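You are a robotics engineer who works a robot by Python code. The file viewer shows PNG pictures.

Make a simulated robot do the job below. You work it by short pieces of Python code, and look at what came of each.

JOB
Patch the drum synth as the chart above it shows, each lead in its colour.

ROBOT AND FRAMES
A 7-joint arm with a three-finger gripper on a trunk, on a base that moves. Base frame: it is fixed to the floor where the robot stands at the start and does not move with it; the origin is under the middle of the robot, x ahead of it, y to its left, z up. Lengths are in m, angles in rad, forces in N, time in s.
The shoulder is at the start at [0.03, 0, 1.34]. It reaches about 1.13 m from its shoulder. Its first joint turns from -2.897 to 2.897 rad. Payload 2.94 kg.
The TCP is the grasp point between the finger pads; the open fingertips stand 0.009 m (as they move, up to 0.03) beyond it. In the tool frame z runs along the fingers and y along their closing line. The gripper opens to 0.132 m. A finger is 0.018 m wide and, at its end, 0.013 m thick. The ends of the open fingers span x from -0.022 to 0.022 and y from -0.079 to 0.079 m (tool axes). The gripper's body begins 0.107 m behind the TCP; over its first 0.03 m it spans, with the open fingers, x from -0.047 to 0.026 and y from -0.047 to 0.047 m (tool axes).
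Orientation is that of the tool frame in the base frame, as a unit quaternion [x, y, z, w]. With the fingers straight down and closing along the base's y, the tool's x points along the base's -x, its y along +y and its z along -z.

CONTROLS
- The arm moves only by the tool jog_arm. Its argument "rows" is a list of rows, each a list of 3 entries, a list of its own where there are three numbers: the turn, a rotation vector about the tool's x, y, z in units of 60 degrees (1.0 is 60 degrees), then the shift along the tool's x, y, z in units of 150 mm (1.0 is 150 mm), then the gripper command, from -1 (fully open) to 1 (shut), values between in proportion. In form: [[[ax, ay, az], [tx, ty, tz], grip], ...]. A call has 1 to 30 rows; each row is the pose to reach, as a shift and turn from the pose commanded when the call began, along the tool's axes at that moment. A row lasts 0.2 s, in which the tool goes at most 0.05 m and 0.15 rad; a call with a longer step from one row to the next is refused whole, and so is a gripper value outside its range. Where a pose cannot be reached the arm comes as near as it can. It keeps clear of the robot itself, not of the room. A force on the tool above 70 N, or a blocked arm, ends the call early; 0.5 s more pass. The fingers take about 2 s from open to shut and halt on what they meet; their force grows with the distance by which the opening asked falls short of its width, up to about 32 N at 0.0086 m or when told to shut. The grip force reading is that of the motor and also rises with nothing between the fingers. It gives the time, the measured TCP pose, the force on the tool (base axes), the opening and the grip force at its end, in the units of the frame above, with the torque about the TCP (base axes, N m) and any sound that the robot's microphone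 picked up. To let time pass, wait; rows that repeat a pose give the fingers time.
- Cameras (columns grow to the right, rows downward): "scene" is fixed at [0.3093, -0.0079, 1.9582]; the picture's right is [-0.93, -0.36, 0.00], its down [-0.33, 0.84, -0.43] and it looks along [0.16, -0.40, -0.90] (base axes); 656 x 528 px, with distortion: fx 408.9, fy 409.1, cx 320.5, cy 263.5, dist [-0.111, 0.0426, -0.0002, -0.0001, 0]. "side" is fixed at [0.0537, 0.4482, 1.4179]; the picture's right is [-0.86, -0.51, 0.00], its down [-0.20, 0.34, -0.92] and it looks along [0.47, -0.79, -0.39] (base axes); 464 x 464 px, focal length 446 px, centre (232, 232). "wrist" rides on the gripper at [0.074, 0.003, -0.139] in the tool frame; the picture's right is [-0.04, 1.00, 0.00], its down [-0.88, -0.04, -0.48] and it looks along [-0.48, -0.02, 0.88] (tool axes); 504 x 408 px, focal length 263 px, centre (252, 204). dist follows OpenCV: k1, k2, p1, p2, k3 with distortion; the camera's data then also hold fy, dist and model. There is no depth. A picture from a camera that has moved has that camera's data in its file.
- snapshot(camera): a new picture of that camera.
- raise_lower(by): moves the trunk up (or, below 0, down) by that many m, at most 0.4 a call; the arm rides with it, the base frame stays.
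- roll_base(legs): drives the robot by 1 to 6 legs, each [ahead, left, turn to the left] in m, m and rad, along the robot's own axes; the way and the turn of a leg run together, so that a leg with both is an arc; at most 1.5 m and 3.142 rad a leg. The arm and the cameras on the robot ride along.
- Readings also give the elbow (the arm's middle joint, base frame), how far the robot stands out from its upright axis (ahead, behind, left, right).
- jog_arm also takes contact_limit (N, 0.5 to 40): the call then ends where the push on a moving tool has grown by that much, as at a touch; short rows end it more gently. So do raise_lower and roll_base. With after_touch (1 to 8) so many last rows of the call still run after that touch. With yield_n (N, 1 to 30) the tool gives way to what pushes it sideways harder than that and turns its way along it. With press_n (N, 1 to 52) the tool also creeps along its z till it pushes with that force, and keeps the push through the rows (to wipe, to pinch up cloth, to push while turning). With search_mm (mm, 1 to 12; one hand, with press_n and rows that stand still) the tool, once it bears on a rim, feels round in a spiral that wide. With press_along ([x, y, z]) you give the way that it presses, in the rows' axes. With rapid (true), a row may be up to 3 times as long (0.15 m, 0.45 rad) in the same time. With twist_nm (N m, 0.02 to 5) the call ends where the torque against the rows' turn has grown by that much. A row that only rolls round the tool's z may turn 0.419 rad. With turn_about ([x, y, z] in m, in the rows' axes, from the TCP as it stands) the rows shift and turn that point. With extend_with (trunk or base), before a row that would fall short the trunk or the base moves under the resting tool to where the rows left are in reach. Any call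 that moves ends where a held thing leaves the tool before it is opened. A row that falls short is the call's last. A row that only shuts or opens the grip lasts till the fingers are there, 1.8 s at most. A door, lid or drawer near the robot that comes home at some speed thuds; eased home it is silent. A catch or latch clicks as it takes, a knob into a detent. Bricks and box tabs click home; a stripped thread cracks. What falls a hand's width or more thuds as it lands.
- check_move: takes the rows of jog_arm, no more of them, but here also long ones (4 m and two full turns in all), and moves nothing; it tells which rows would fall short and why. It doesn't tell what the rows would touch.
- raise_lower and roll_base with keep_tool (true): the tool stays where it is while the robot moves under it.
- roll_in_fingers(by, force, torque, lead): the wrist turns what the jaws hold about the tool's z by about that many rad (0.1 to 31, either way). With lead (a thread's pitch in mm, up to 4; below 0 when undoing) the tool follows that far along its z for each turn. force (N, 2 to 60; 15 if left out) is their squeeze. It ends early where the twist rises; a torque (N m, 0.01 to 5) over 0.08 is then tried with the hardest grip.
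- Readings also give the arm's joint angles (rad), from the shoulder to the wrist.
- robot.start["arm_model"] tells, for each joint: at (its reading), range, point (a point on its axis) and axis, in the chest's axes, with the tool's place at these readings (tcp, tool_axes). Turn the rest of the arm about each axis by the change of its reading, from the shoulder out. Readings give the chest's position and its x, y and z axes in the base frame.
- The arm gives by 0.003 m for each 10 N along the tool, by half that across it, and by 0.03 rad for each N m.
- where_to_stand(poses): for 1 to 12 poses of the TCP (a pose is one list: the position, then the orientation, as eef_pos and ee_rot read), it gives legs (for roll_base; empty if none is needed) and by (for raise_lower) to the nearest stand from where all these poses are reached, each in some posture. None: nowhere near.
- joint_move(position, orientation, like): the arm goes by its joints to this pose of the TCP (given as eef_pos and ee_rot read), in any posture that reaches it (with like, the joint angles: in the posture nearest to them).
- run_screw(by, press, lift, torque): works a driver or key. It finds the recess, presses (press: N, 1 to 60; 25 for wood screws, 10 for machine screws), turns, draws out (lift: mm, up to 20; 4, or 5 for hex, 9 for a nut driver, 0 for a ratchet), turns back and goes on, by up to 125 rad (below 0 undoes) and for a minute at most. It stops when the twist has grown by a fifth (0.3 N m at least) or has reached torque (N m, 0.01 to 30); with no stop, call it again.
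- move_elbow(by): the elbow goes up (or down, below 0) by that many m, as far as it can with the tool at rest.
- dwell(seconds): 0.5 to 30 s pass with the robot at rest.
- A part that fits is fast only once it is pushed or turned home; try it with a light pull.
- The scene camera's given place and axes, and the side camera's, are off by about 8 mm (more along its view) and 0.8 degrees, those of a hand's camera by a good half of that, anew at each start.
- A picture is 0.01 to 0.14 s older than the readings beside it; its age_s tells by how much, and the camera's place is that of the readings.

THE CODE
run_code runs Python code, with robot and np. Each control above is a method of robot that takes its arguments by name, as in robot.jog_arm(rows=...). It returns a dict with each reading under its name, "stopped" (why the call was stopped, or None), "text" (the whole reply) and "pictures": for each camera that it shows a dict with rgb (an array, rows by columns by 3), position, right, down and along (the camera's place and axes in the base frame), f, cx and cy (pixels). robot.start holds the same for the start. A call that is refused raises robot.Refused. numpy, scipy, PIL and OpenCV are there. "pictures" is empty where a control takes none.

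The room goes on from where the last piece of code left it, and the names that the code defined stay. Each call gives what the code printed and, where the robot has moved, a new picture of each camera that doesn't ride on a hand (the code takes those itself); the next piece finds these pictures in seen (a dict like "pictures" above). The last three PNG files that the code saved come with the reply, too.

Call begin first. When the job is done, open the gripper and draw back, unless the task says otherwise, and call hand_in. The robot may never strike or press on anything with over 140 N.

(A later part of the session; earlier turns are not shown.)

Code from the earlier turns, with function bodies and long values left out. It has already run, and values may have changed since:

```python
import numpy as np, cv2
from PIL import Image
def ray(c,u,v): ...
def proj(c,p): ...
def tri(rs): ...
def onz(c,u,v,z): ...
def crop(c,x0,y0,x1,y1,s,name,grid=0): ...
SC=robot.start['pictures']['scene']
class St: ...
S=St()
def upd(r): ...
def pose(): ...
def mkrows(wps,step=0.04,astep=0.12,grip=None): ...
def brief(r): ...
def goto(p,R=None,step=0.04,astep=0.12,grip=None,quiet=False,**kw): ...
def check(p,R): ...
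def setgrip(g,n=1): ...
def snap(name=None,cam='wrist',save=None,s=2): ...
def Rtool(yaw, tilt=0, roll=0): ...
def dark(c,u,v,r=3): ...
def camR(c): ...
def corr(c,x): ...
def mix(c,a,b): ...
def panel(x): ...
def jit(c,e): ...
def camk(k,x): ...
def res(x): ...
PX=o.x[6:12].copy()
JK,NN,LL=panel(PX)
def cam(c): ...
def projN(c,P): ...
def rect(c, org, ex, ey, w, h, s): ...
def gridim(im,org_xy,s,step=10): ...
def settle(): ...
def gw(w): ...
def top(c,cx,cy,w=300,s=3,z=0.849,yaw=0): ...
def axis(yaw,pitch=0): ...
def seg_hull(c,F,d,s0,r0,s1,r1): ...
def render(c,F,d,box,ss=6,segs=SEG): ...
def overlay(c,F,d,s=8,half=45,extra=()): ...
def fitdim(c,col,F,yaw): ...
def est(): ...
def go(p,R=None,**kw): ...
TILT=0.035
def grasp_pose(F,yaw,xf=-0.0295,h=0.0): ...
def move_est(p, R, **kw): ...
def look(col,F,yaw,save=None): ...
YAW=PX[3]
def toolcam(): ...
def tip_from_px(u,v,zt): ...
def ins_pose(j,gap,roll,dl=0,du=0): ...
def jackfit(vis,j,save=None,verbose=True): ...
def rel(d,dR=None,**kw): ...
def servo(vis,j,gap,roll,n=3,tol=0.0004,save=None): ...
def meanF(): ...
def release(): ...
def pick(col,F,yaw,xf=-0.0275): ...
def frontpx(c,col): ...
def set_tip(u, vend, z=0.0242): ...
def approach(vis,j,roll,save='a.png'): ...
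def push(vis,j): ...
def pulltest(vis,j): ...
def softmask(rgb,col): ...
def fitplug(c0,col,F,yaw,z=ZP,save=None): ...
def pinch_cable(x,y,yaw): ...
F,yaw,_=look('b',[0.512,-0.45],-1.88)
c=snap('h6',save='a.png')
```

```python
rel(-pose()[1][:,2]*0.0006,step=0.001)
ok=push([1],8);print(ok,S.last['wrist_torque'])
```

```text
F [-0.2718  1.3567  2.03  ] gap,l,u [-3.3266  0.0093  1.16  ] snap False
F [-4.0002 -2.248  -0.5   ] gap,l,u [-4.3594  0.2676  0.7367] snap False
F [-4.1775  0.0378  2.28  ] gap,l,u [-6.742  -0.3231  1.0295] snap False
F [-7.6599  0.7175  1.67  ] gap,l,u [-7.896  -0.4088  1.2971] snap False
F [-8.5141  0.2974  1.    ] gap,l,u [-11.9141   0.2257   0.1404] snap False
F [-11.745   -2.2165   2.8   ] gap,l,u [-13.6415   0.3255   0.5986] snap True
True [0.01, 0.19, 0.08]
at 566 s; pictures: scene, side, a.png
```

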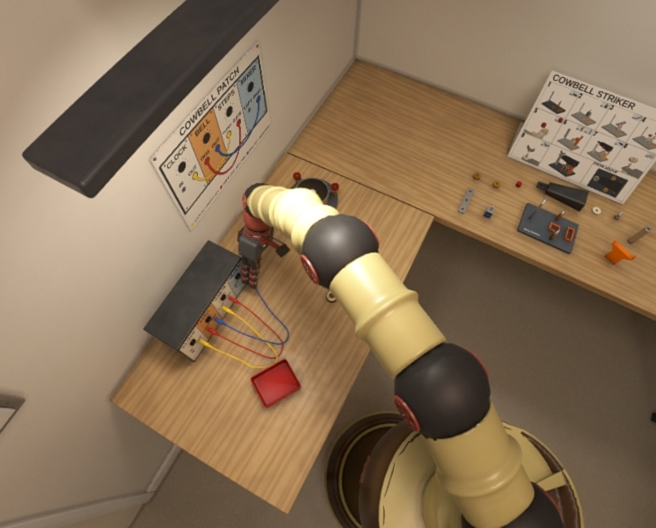

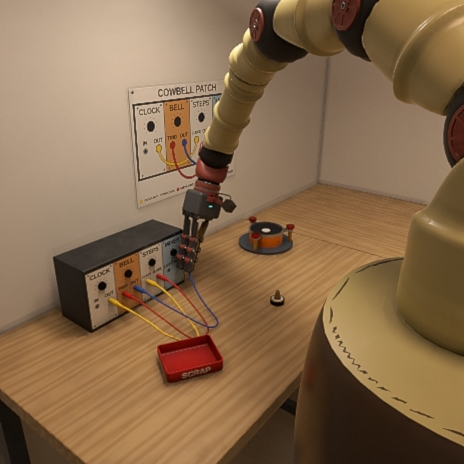

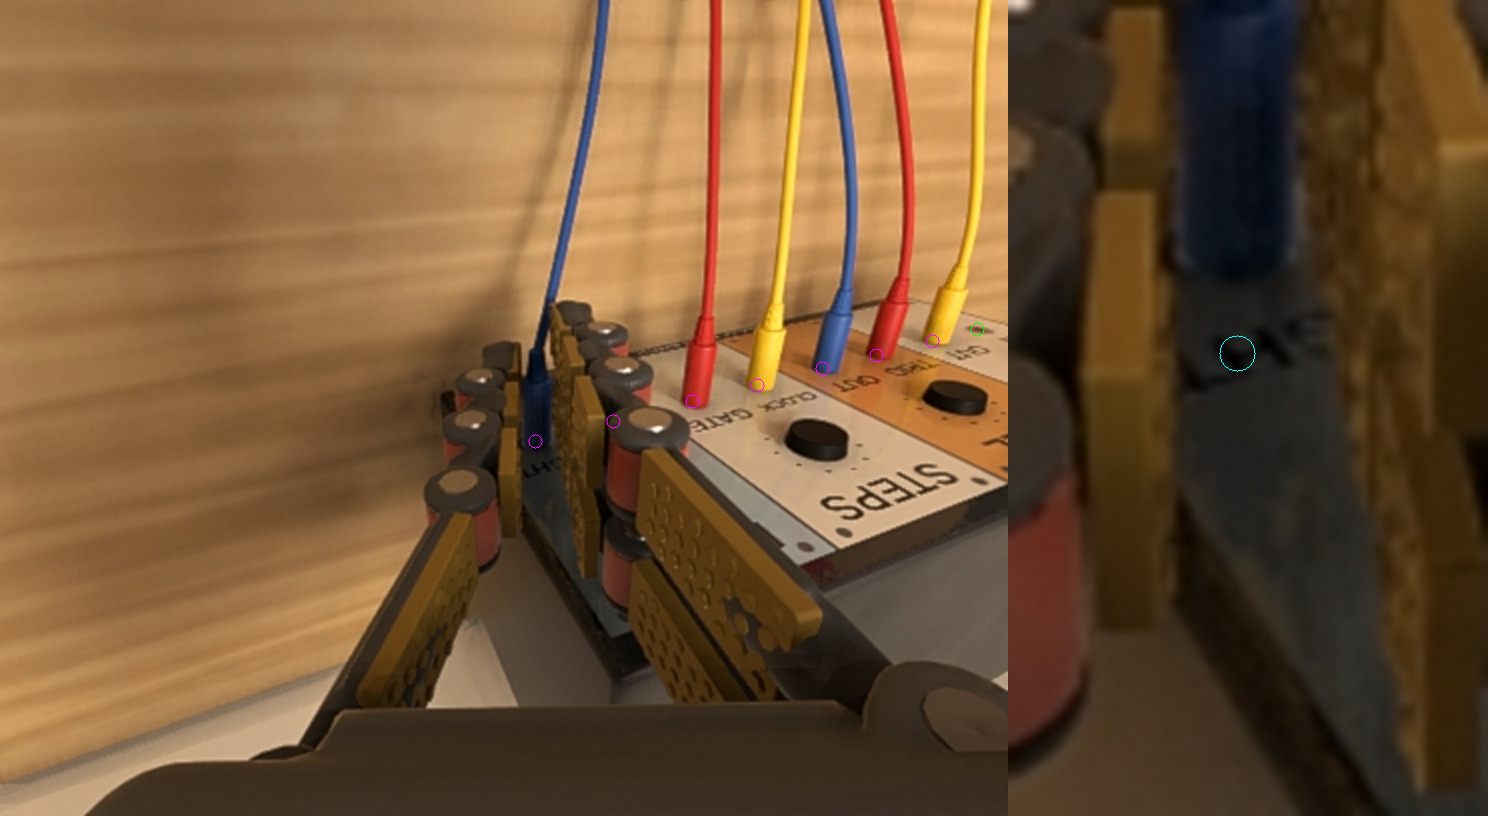

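```python
g=pulltest([1],8)
release()
go([0.58,-0.30,1.03],Rtool(YAW,0))
setgrip(-1)
go([0.60,-0.215,1.0],Rtool(YAW,0.15))
c=snap('f0',save='a.png')
go([0.66,-0.222,1.06],Rtool(YAW,-0.1))
go([0.70,-0.226,1.04],Rtool(YAW,-0.25))
c=snap('f1',save='b.png');print(cam(c)['position'])
Image.fromarray(gridim(rect(cam(c),PX[:3]-NN*0.03,-LL,-NN,300,120,5),0,5)).save('c.png')
```

```text
pull F [-7.065  -1.2032  0.43  ] gap -13.64
pull F [-2.9295  1.0115 -0.66  ] gap -13.46
pull F [-0.2858  1.7077 -2.52  ] gap -13.61
pull F [ 4.2881 -0.1952 -3.29  ] gap -13.48
t 576.1 pos [ 0.6471 -0.3513  0.9201] F [0.3, -0.6, -0.5] T [0.02, -0.06, 0.01] w 0.0177 ff 0.1 stop None
   > mean force: [0.95, -0.13, -0.01]
   > joints allow a turn about the tool's z of: [3.665, -2.269]
t 585.0 pos [ 0.5799 -0.2986  1.0283] F [1.1, 0.4, 0.2] T [0.0, 0.0, -0.02] w 0.1318 ff 0.1 stop None
   > mean force: [-0.04, -0.07, -0.04]
   > joints allow a turn about the tool's z of: [3.316, -2.618]
[ 0.6606 -0.2269  1.1924]
at 590 s; pictures: scene, side, a.png, b.png, c.png
```

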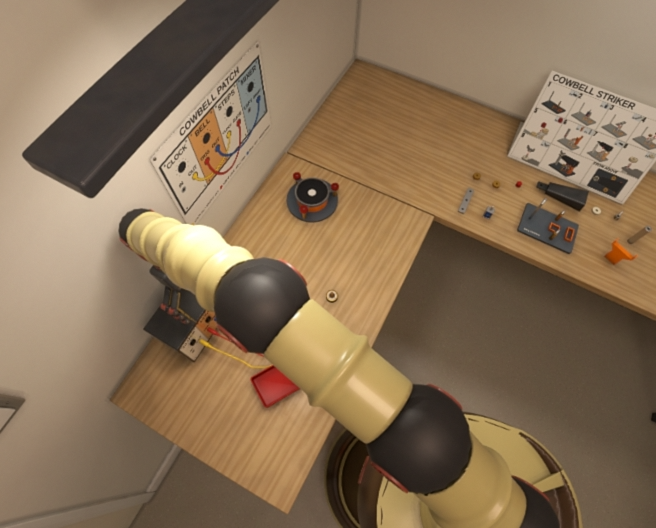

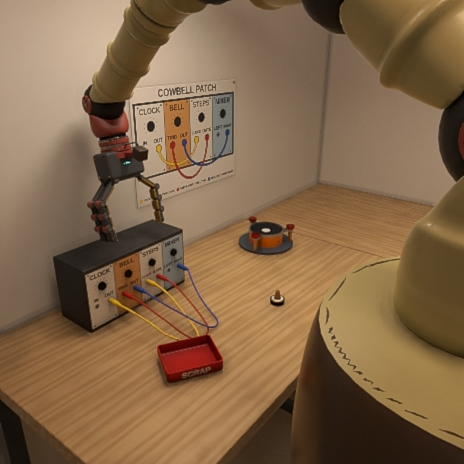

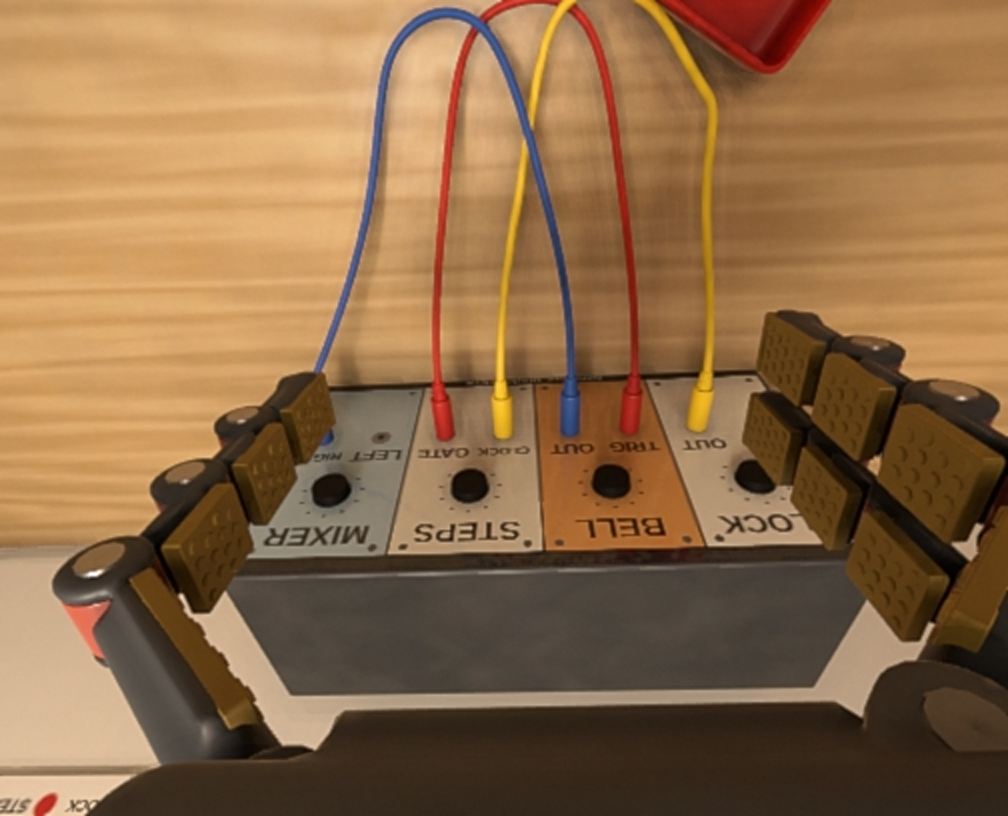

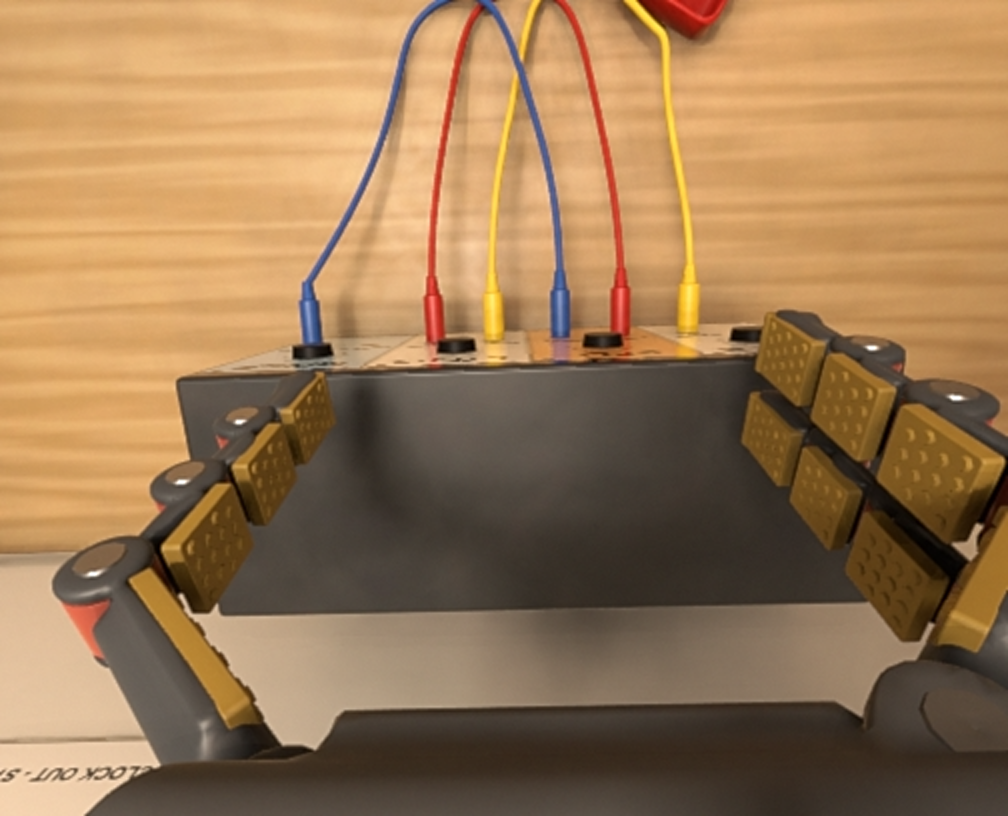

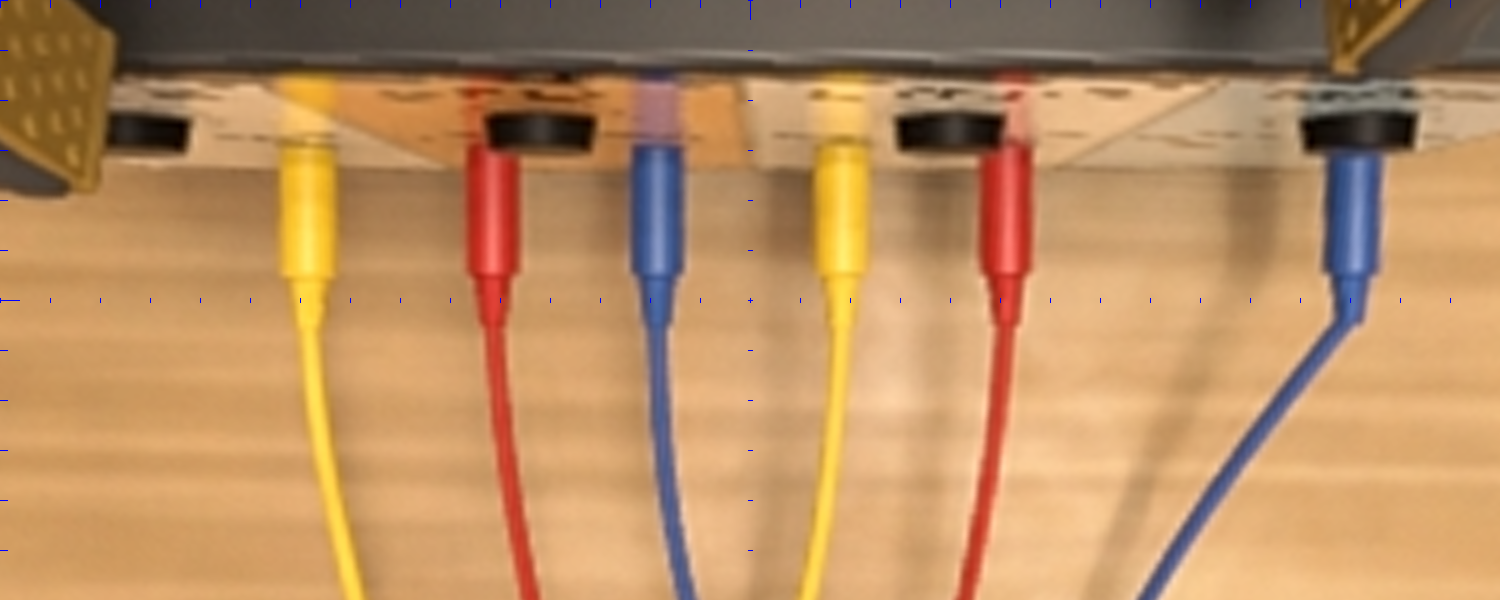

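```python
go([0.56,-0.27,1.12],Rtool(YAW,0))
go([0.38,-0.46,1.187],Rtool(0))
go([0.15,-0.52,1.187],Rtool(0))
r=upd(robot.dwell(seconds=3));brief(r)
sd=snap(cam='side');sc=snap(cam='scene')
f=lambda im,b,s: cv2.resize(im[b[1]:b[3],b[0]:b[2]],None,fx=s,fy=s,interpolation=cv2.INTER_CUBIC)
Image.fromarray(np.hstack([f(SC['rgb'],(120,160,420,430),2.6),f(sc['rgb'],(120,160,420,430),2.6)])).save('a.png')
crop(sd,40,70,310,395,4,'b.png')
```

```text
t 599.9 pos [ 0.1498 -0.5236  1.1884] F [0.1, -0.3, 0.4] T [-0.02, 0.0, 0.01] w 0.1318 ff 0.1 stop None
   > mean force: [0.0, 0.05, -0.04]
at 600 s; pictures: scene, side, a.png, b.png
```

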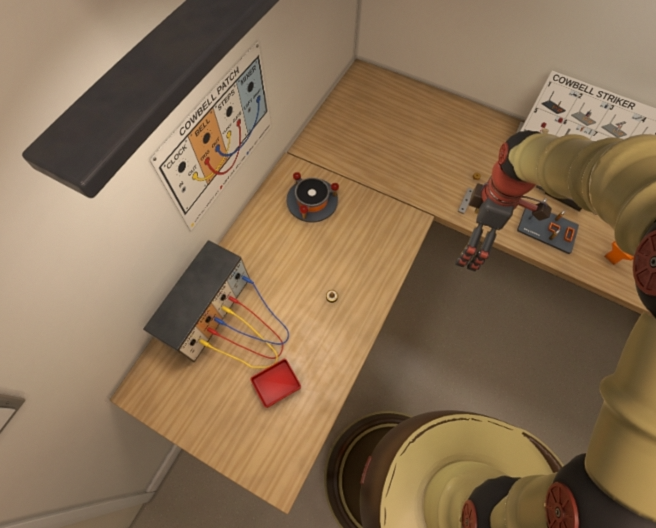

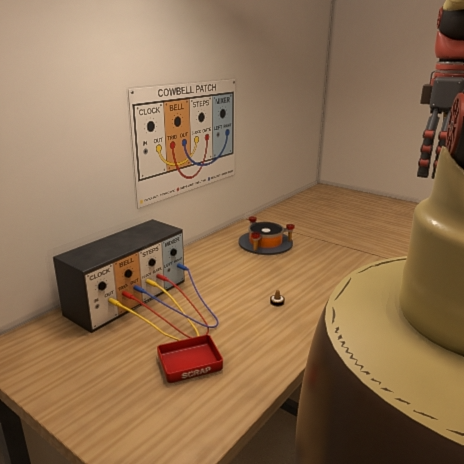

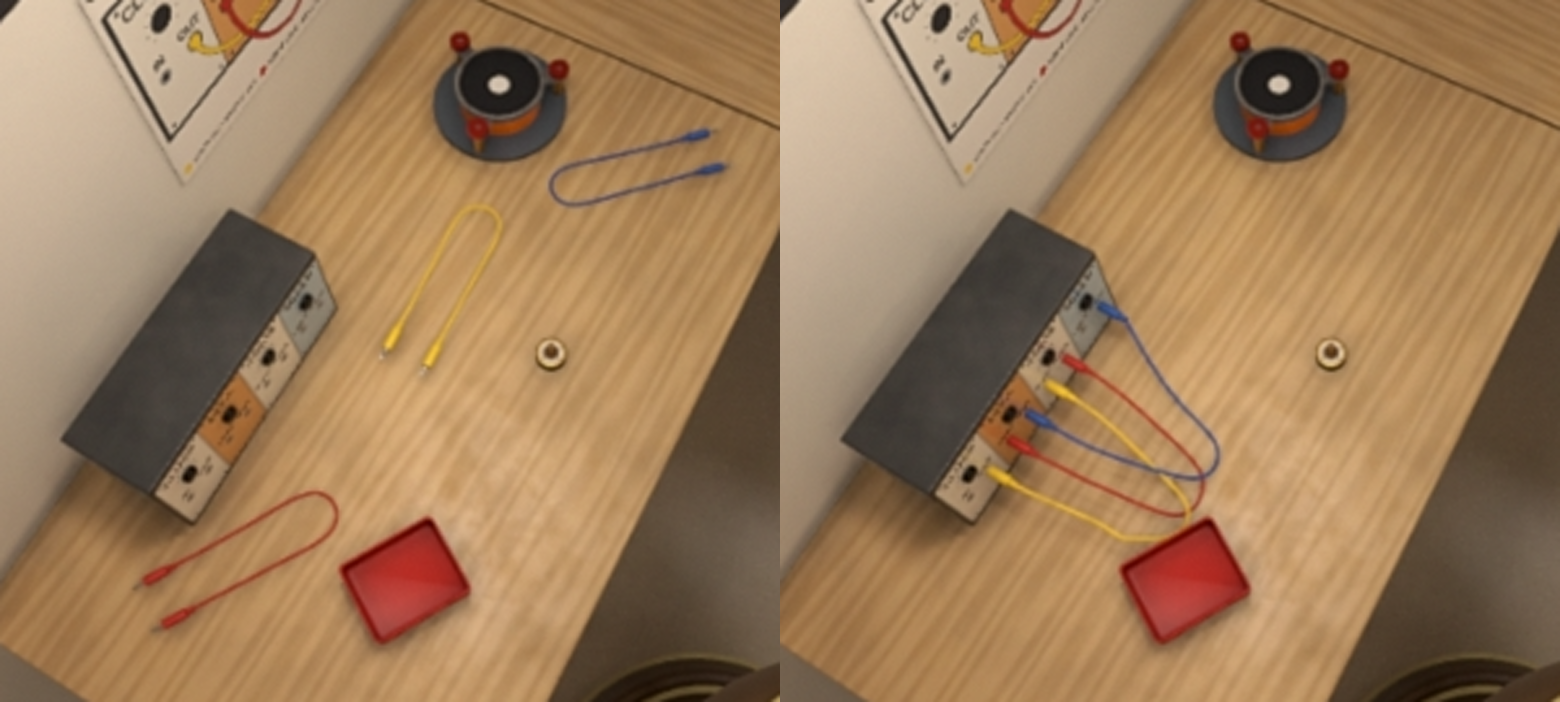

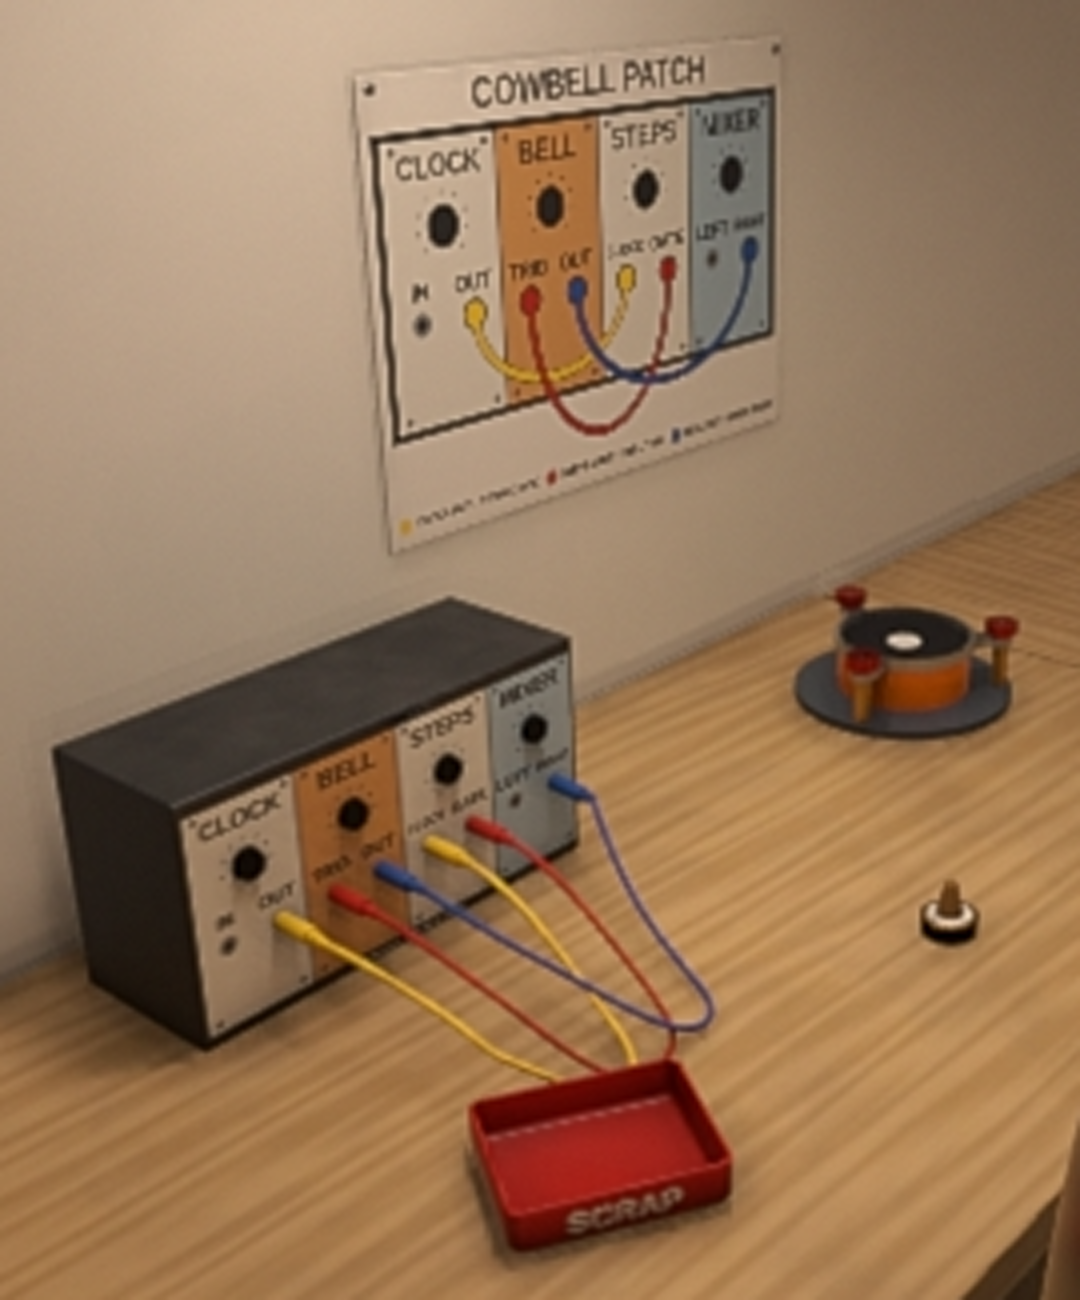

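Request:
hand_in()

```text
Handed in.
```

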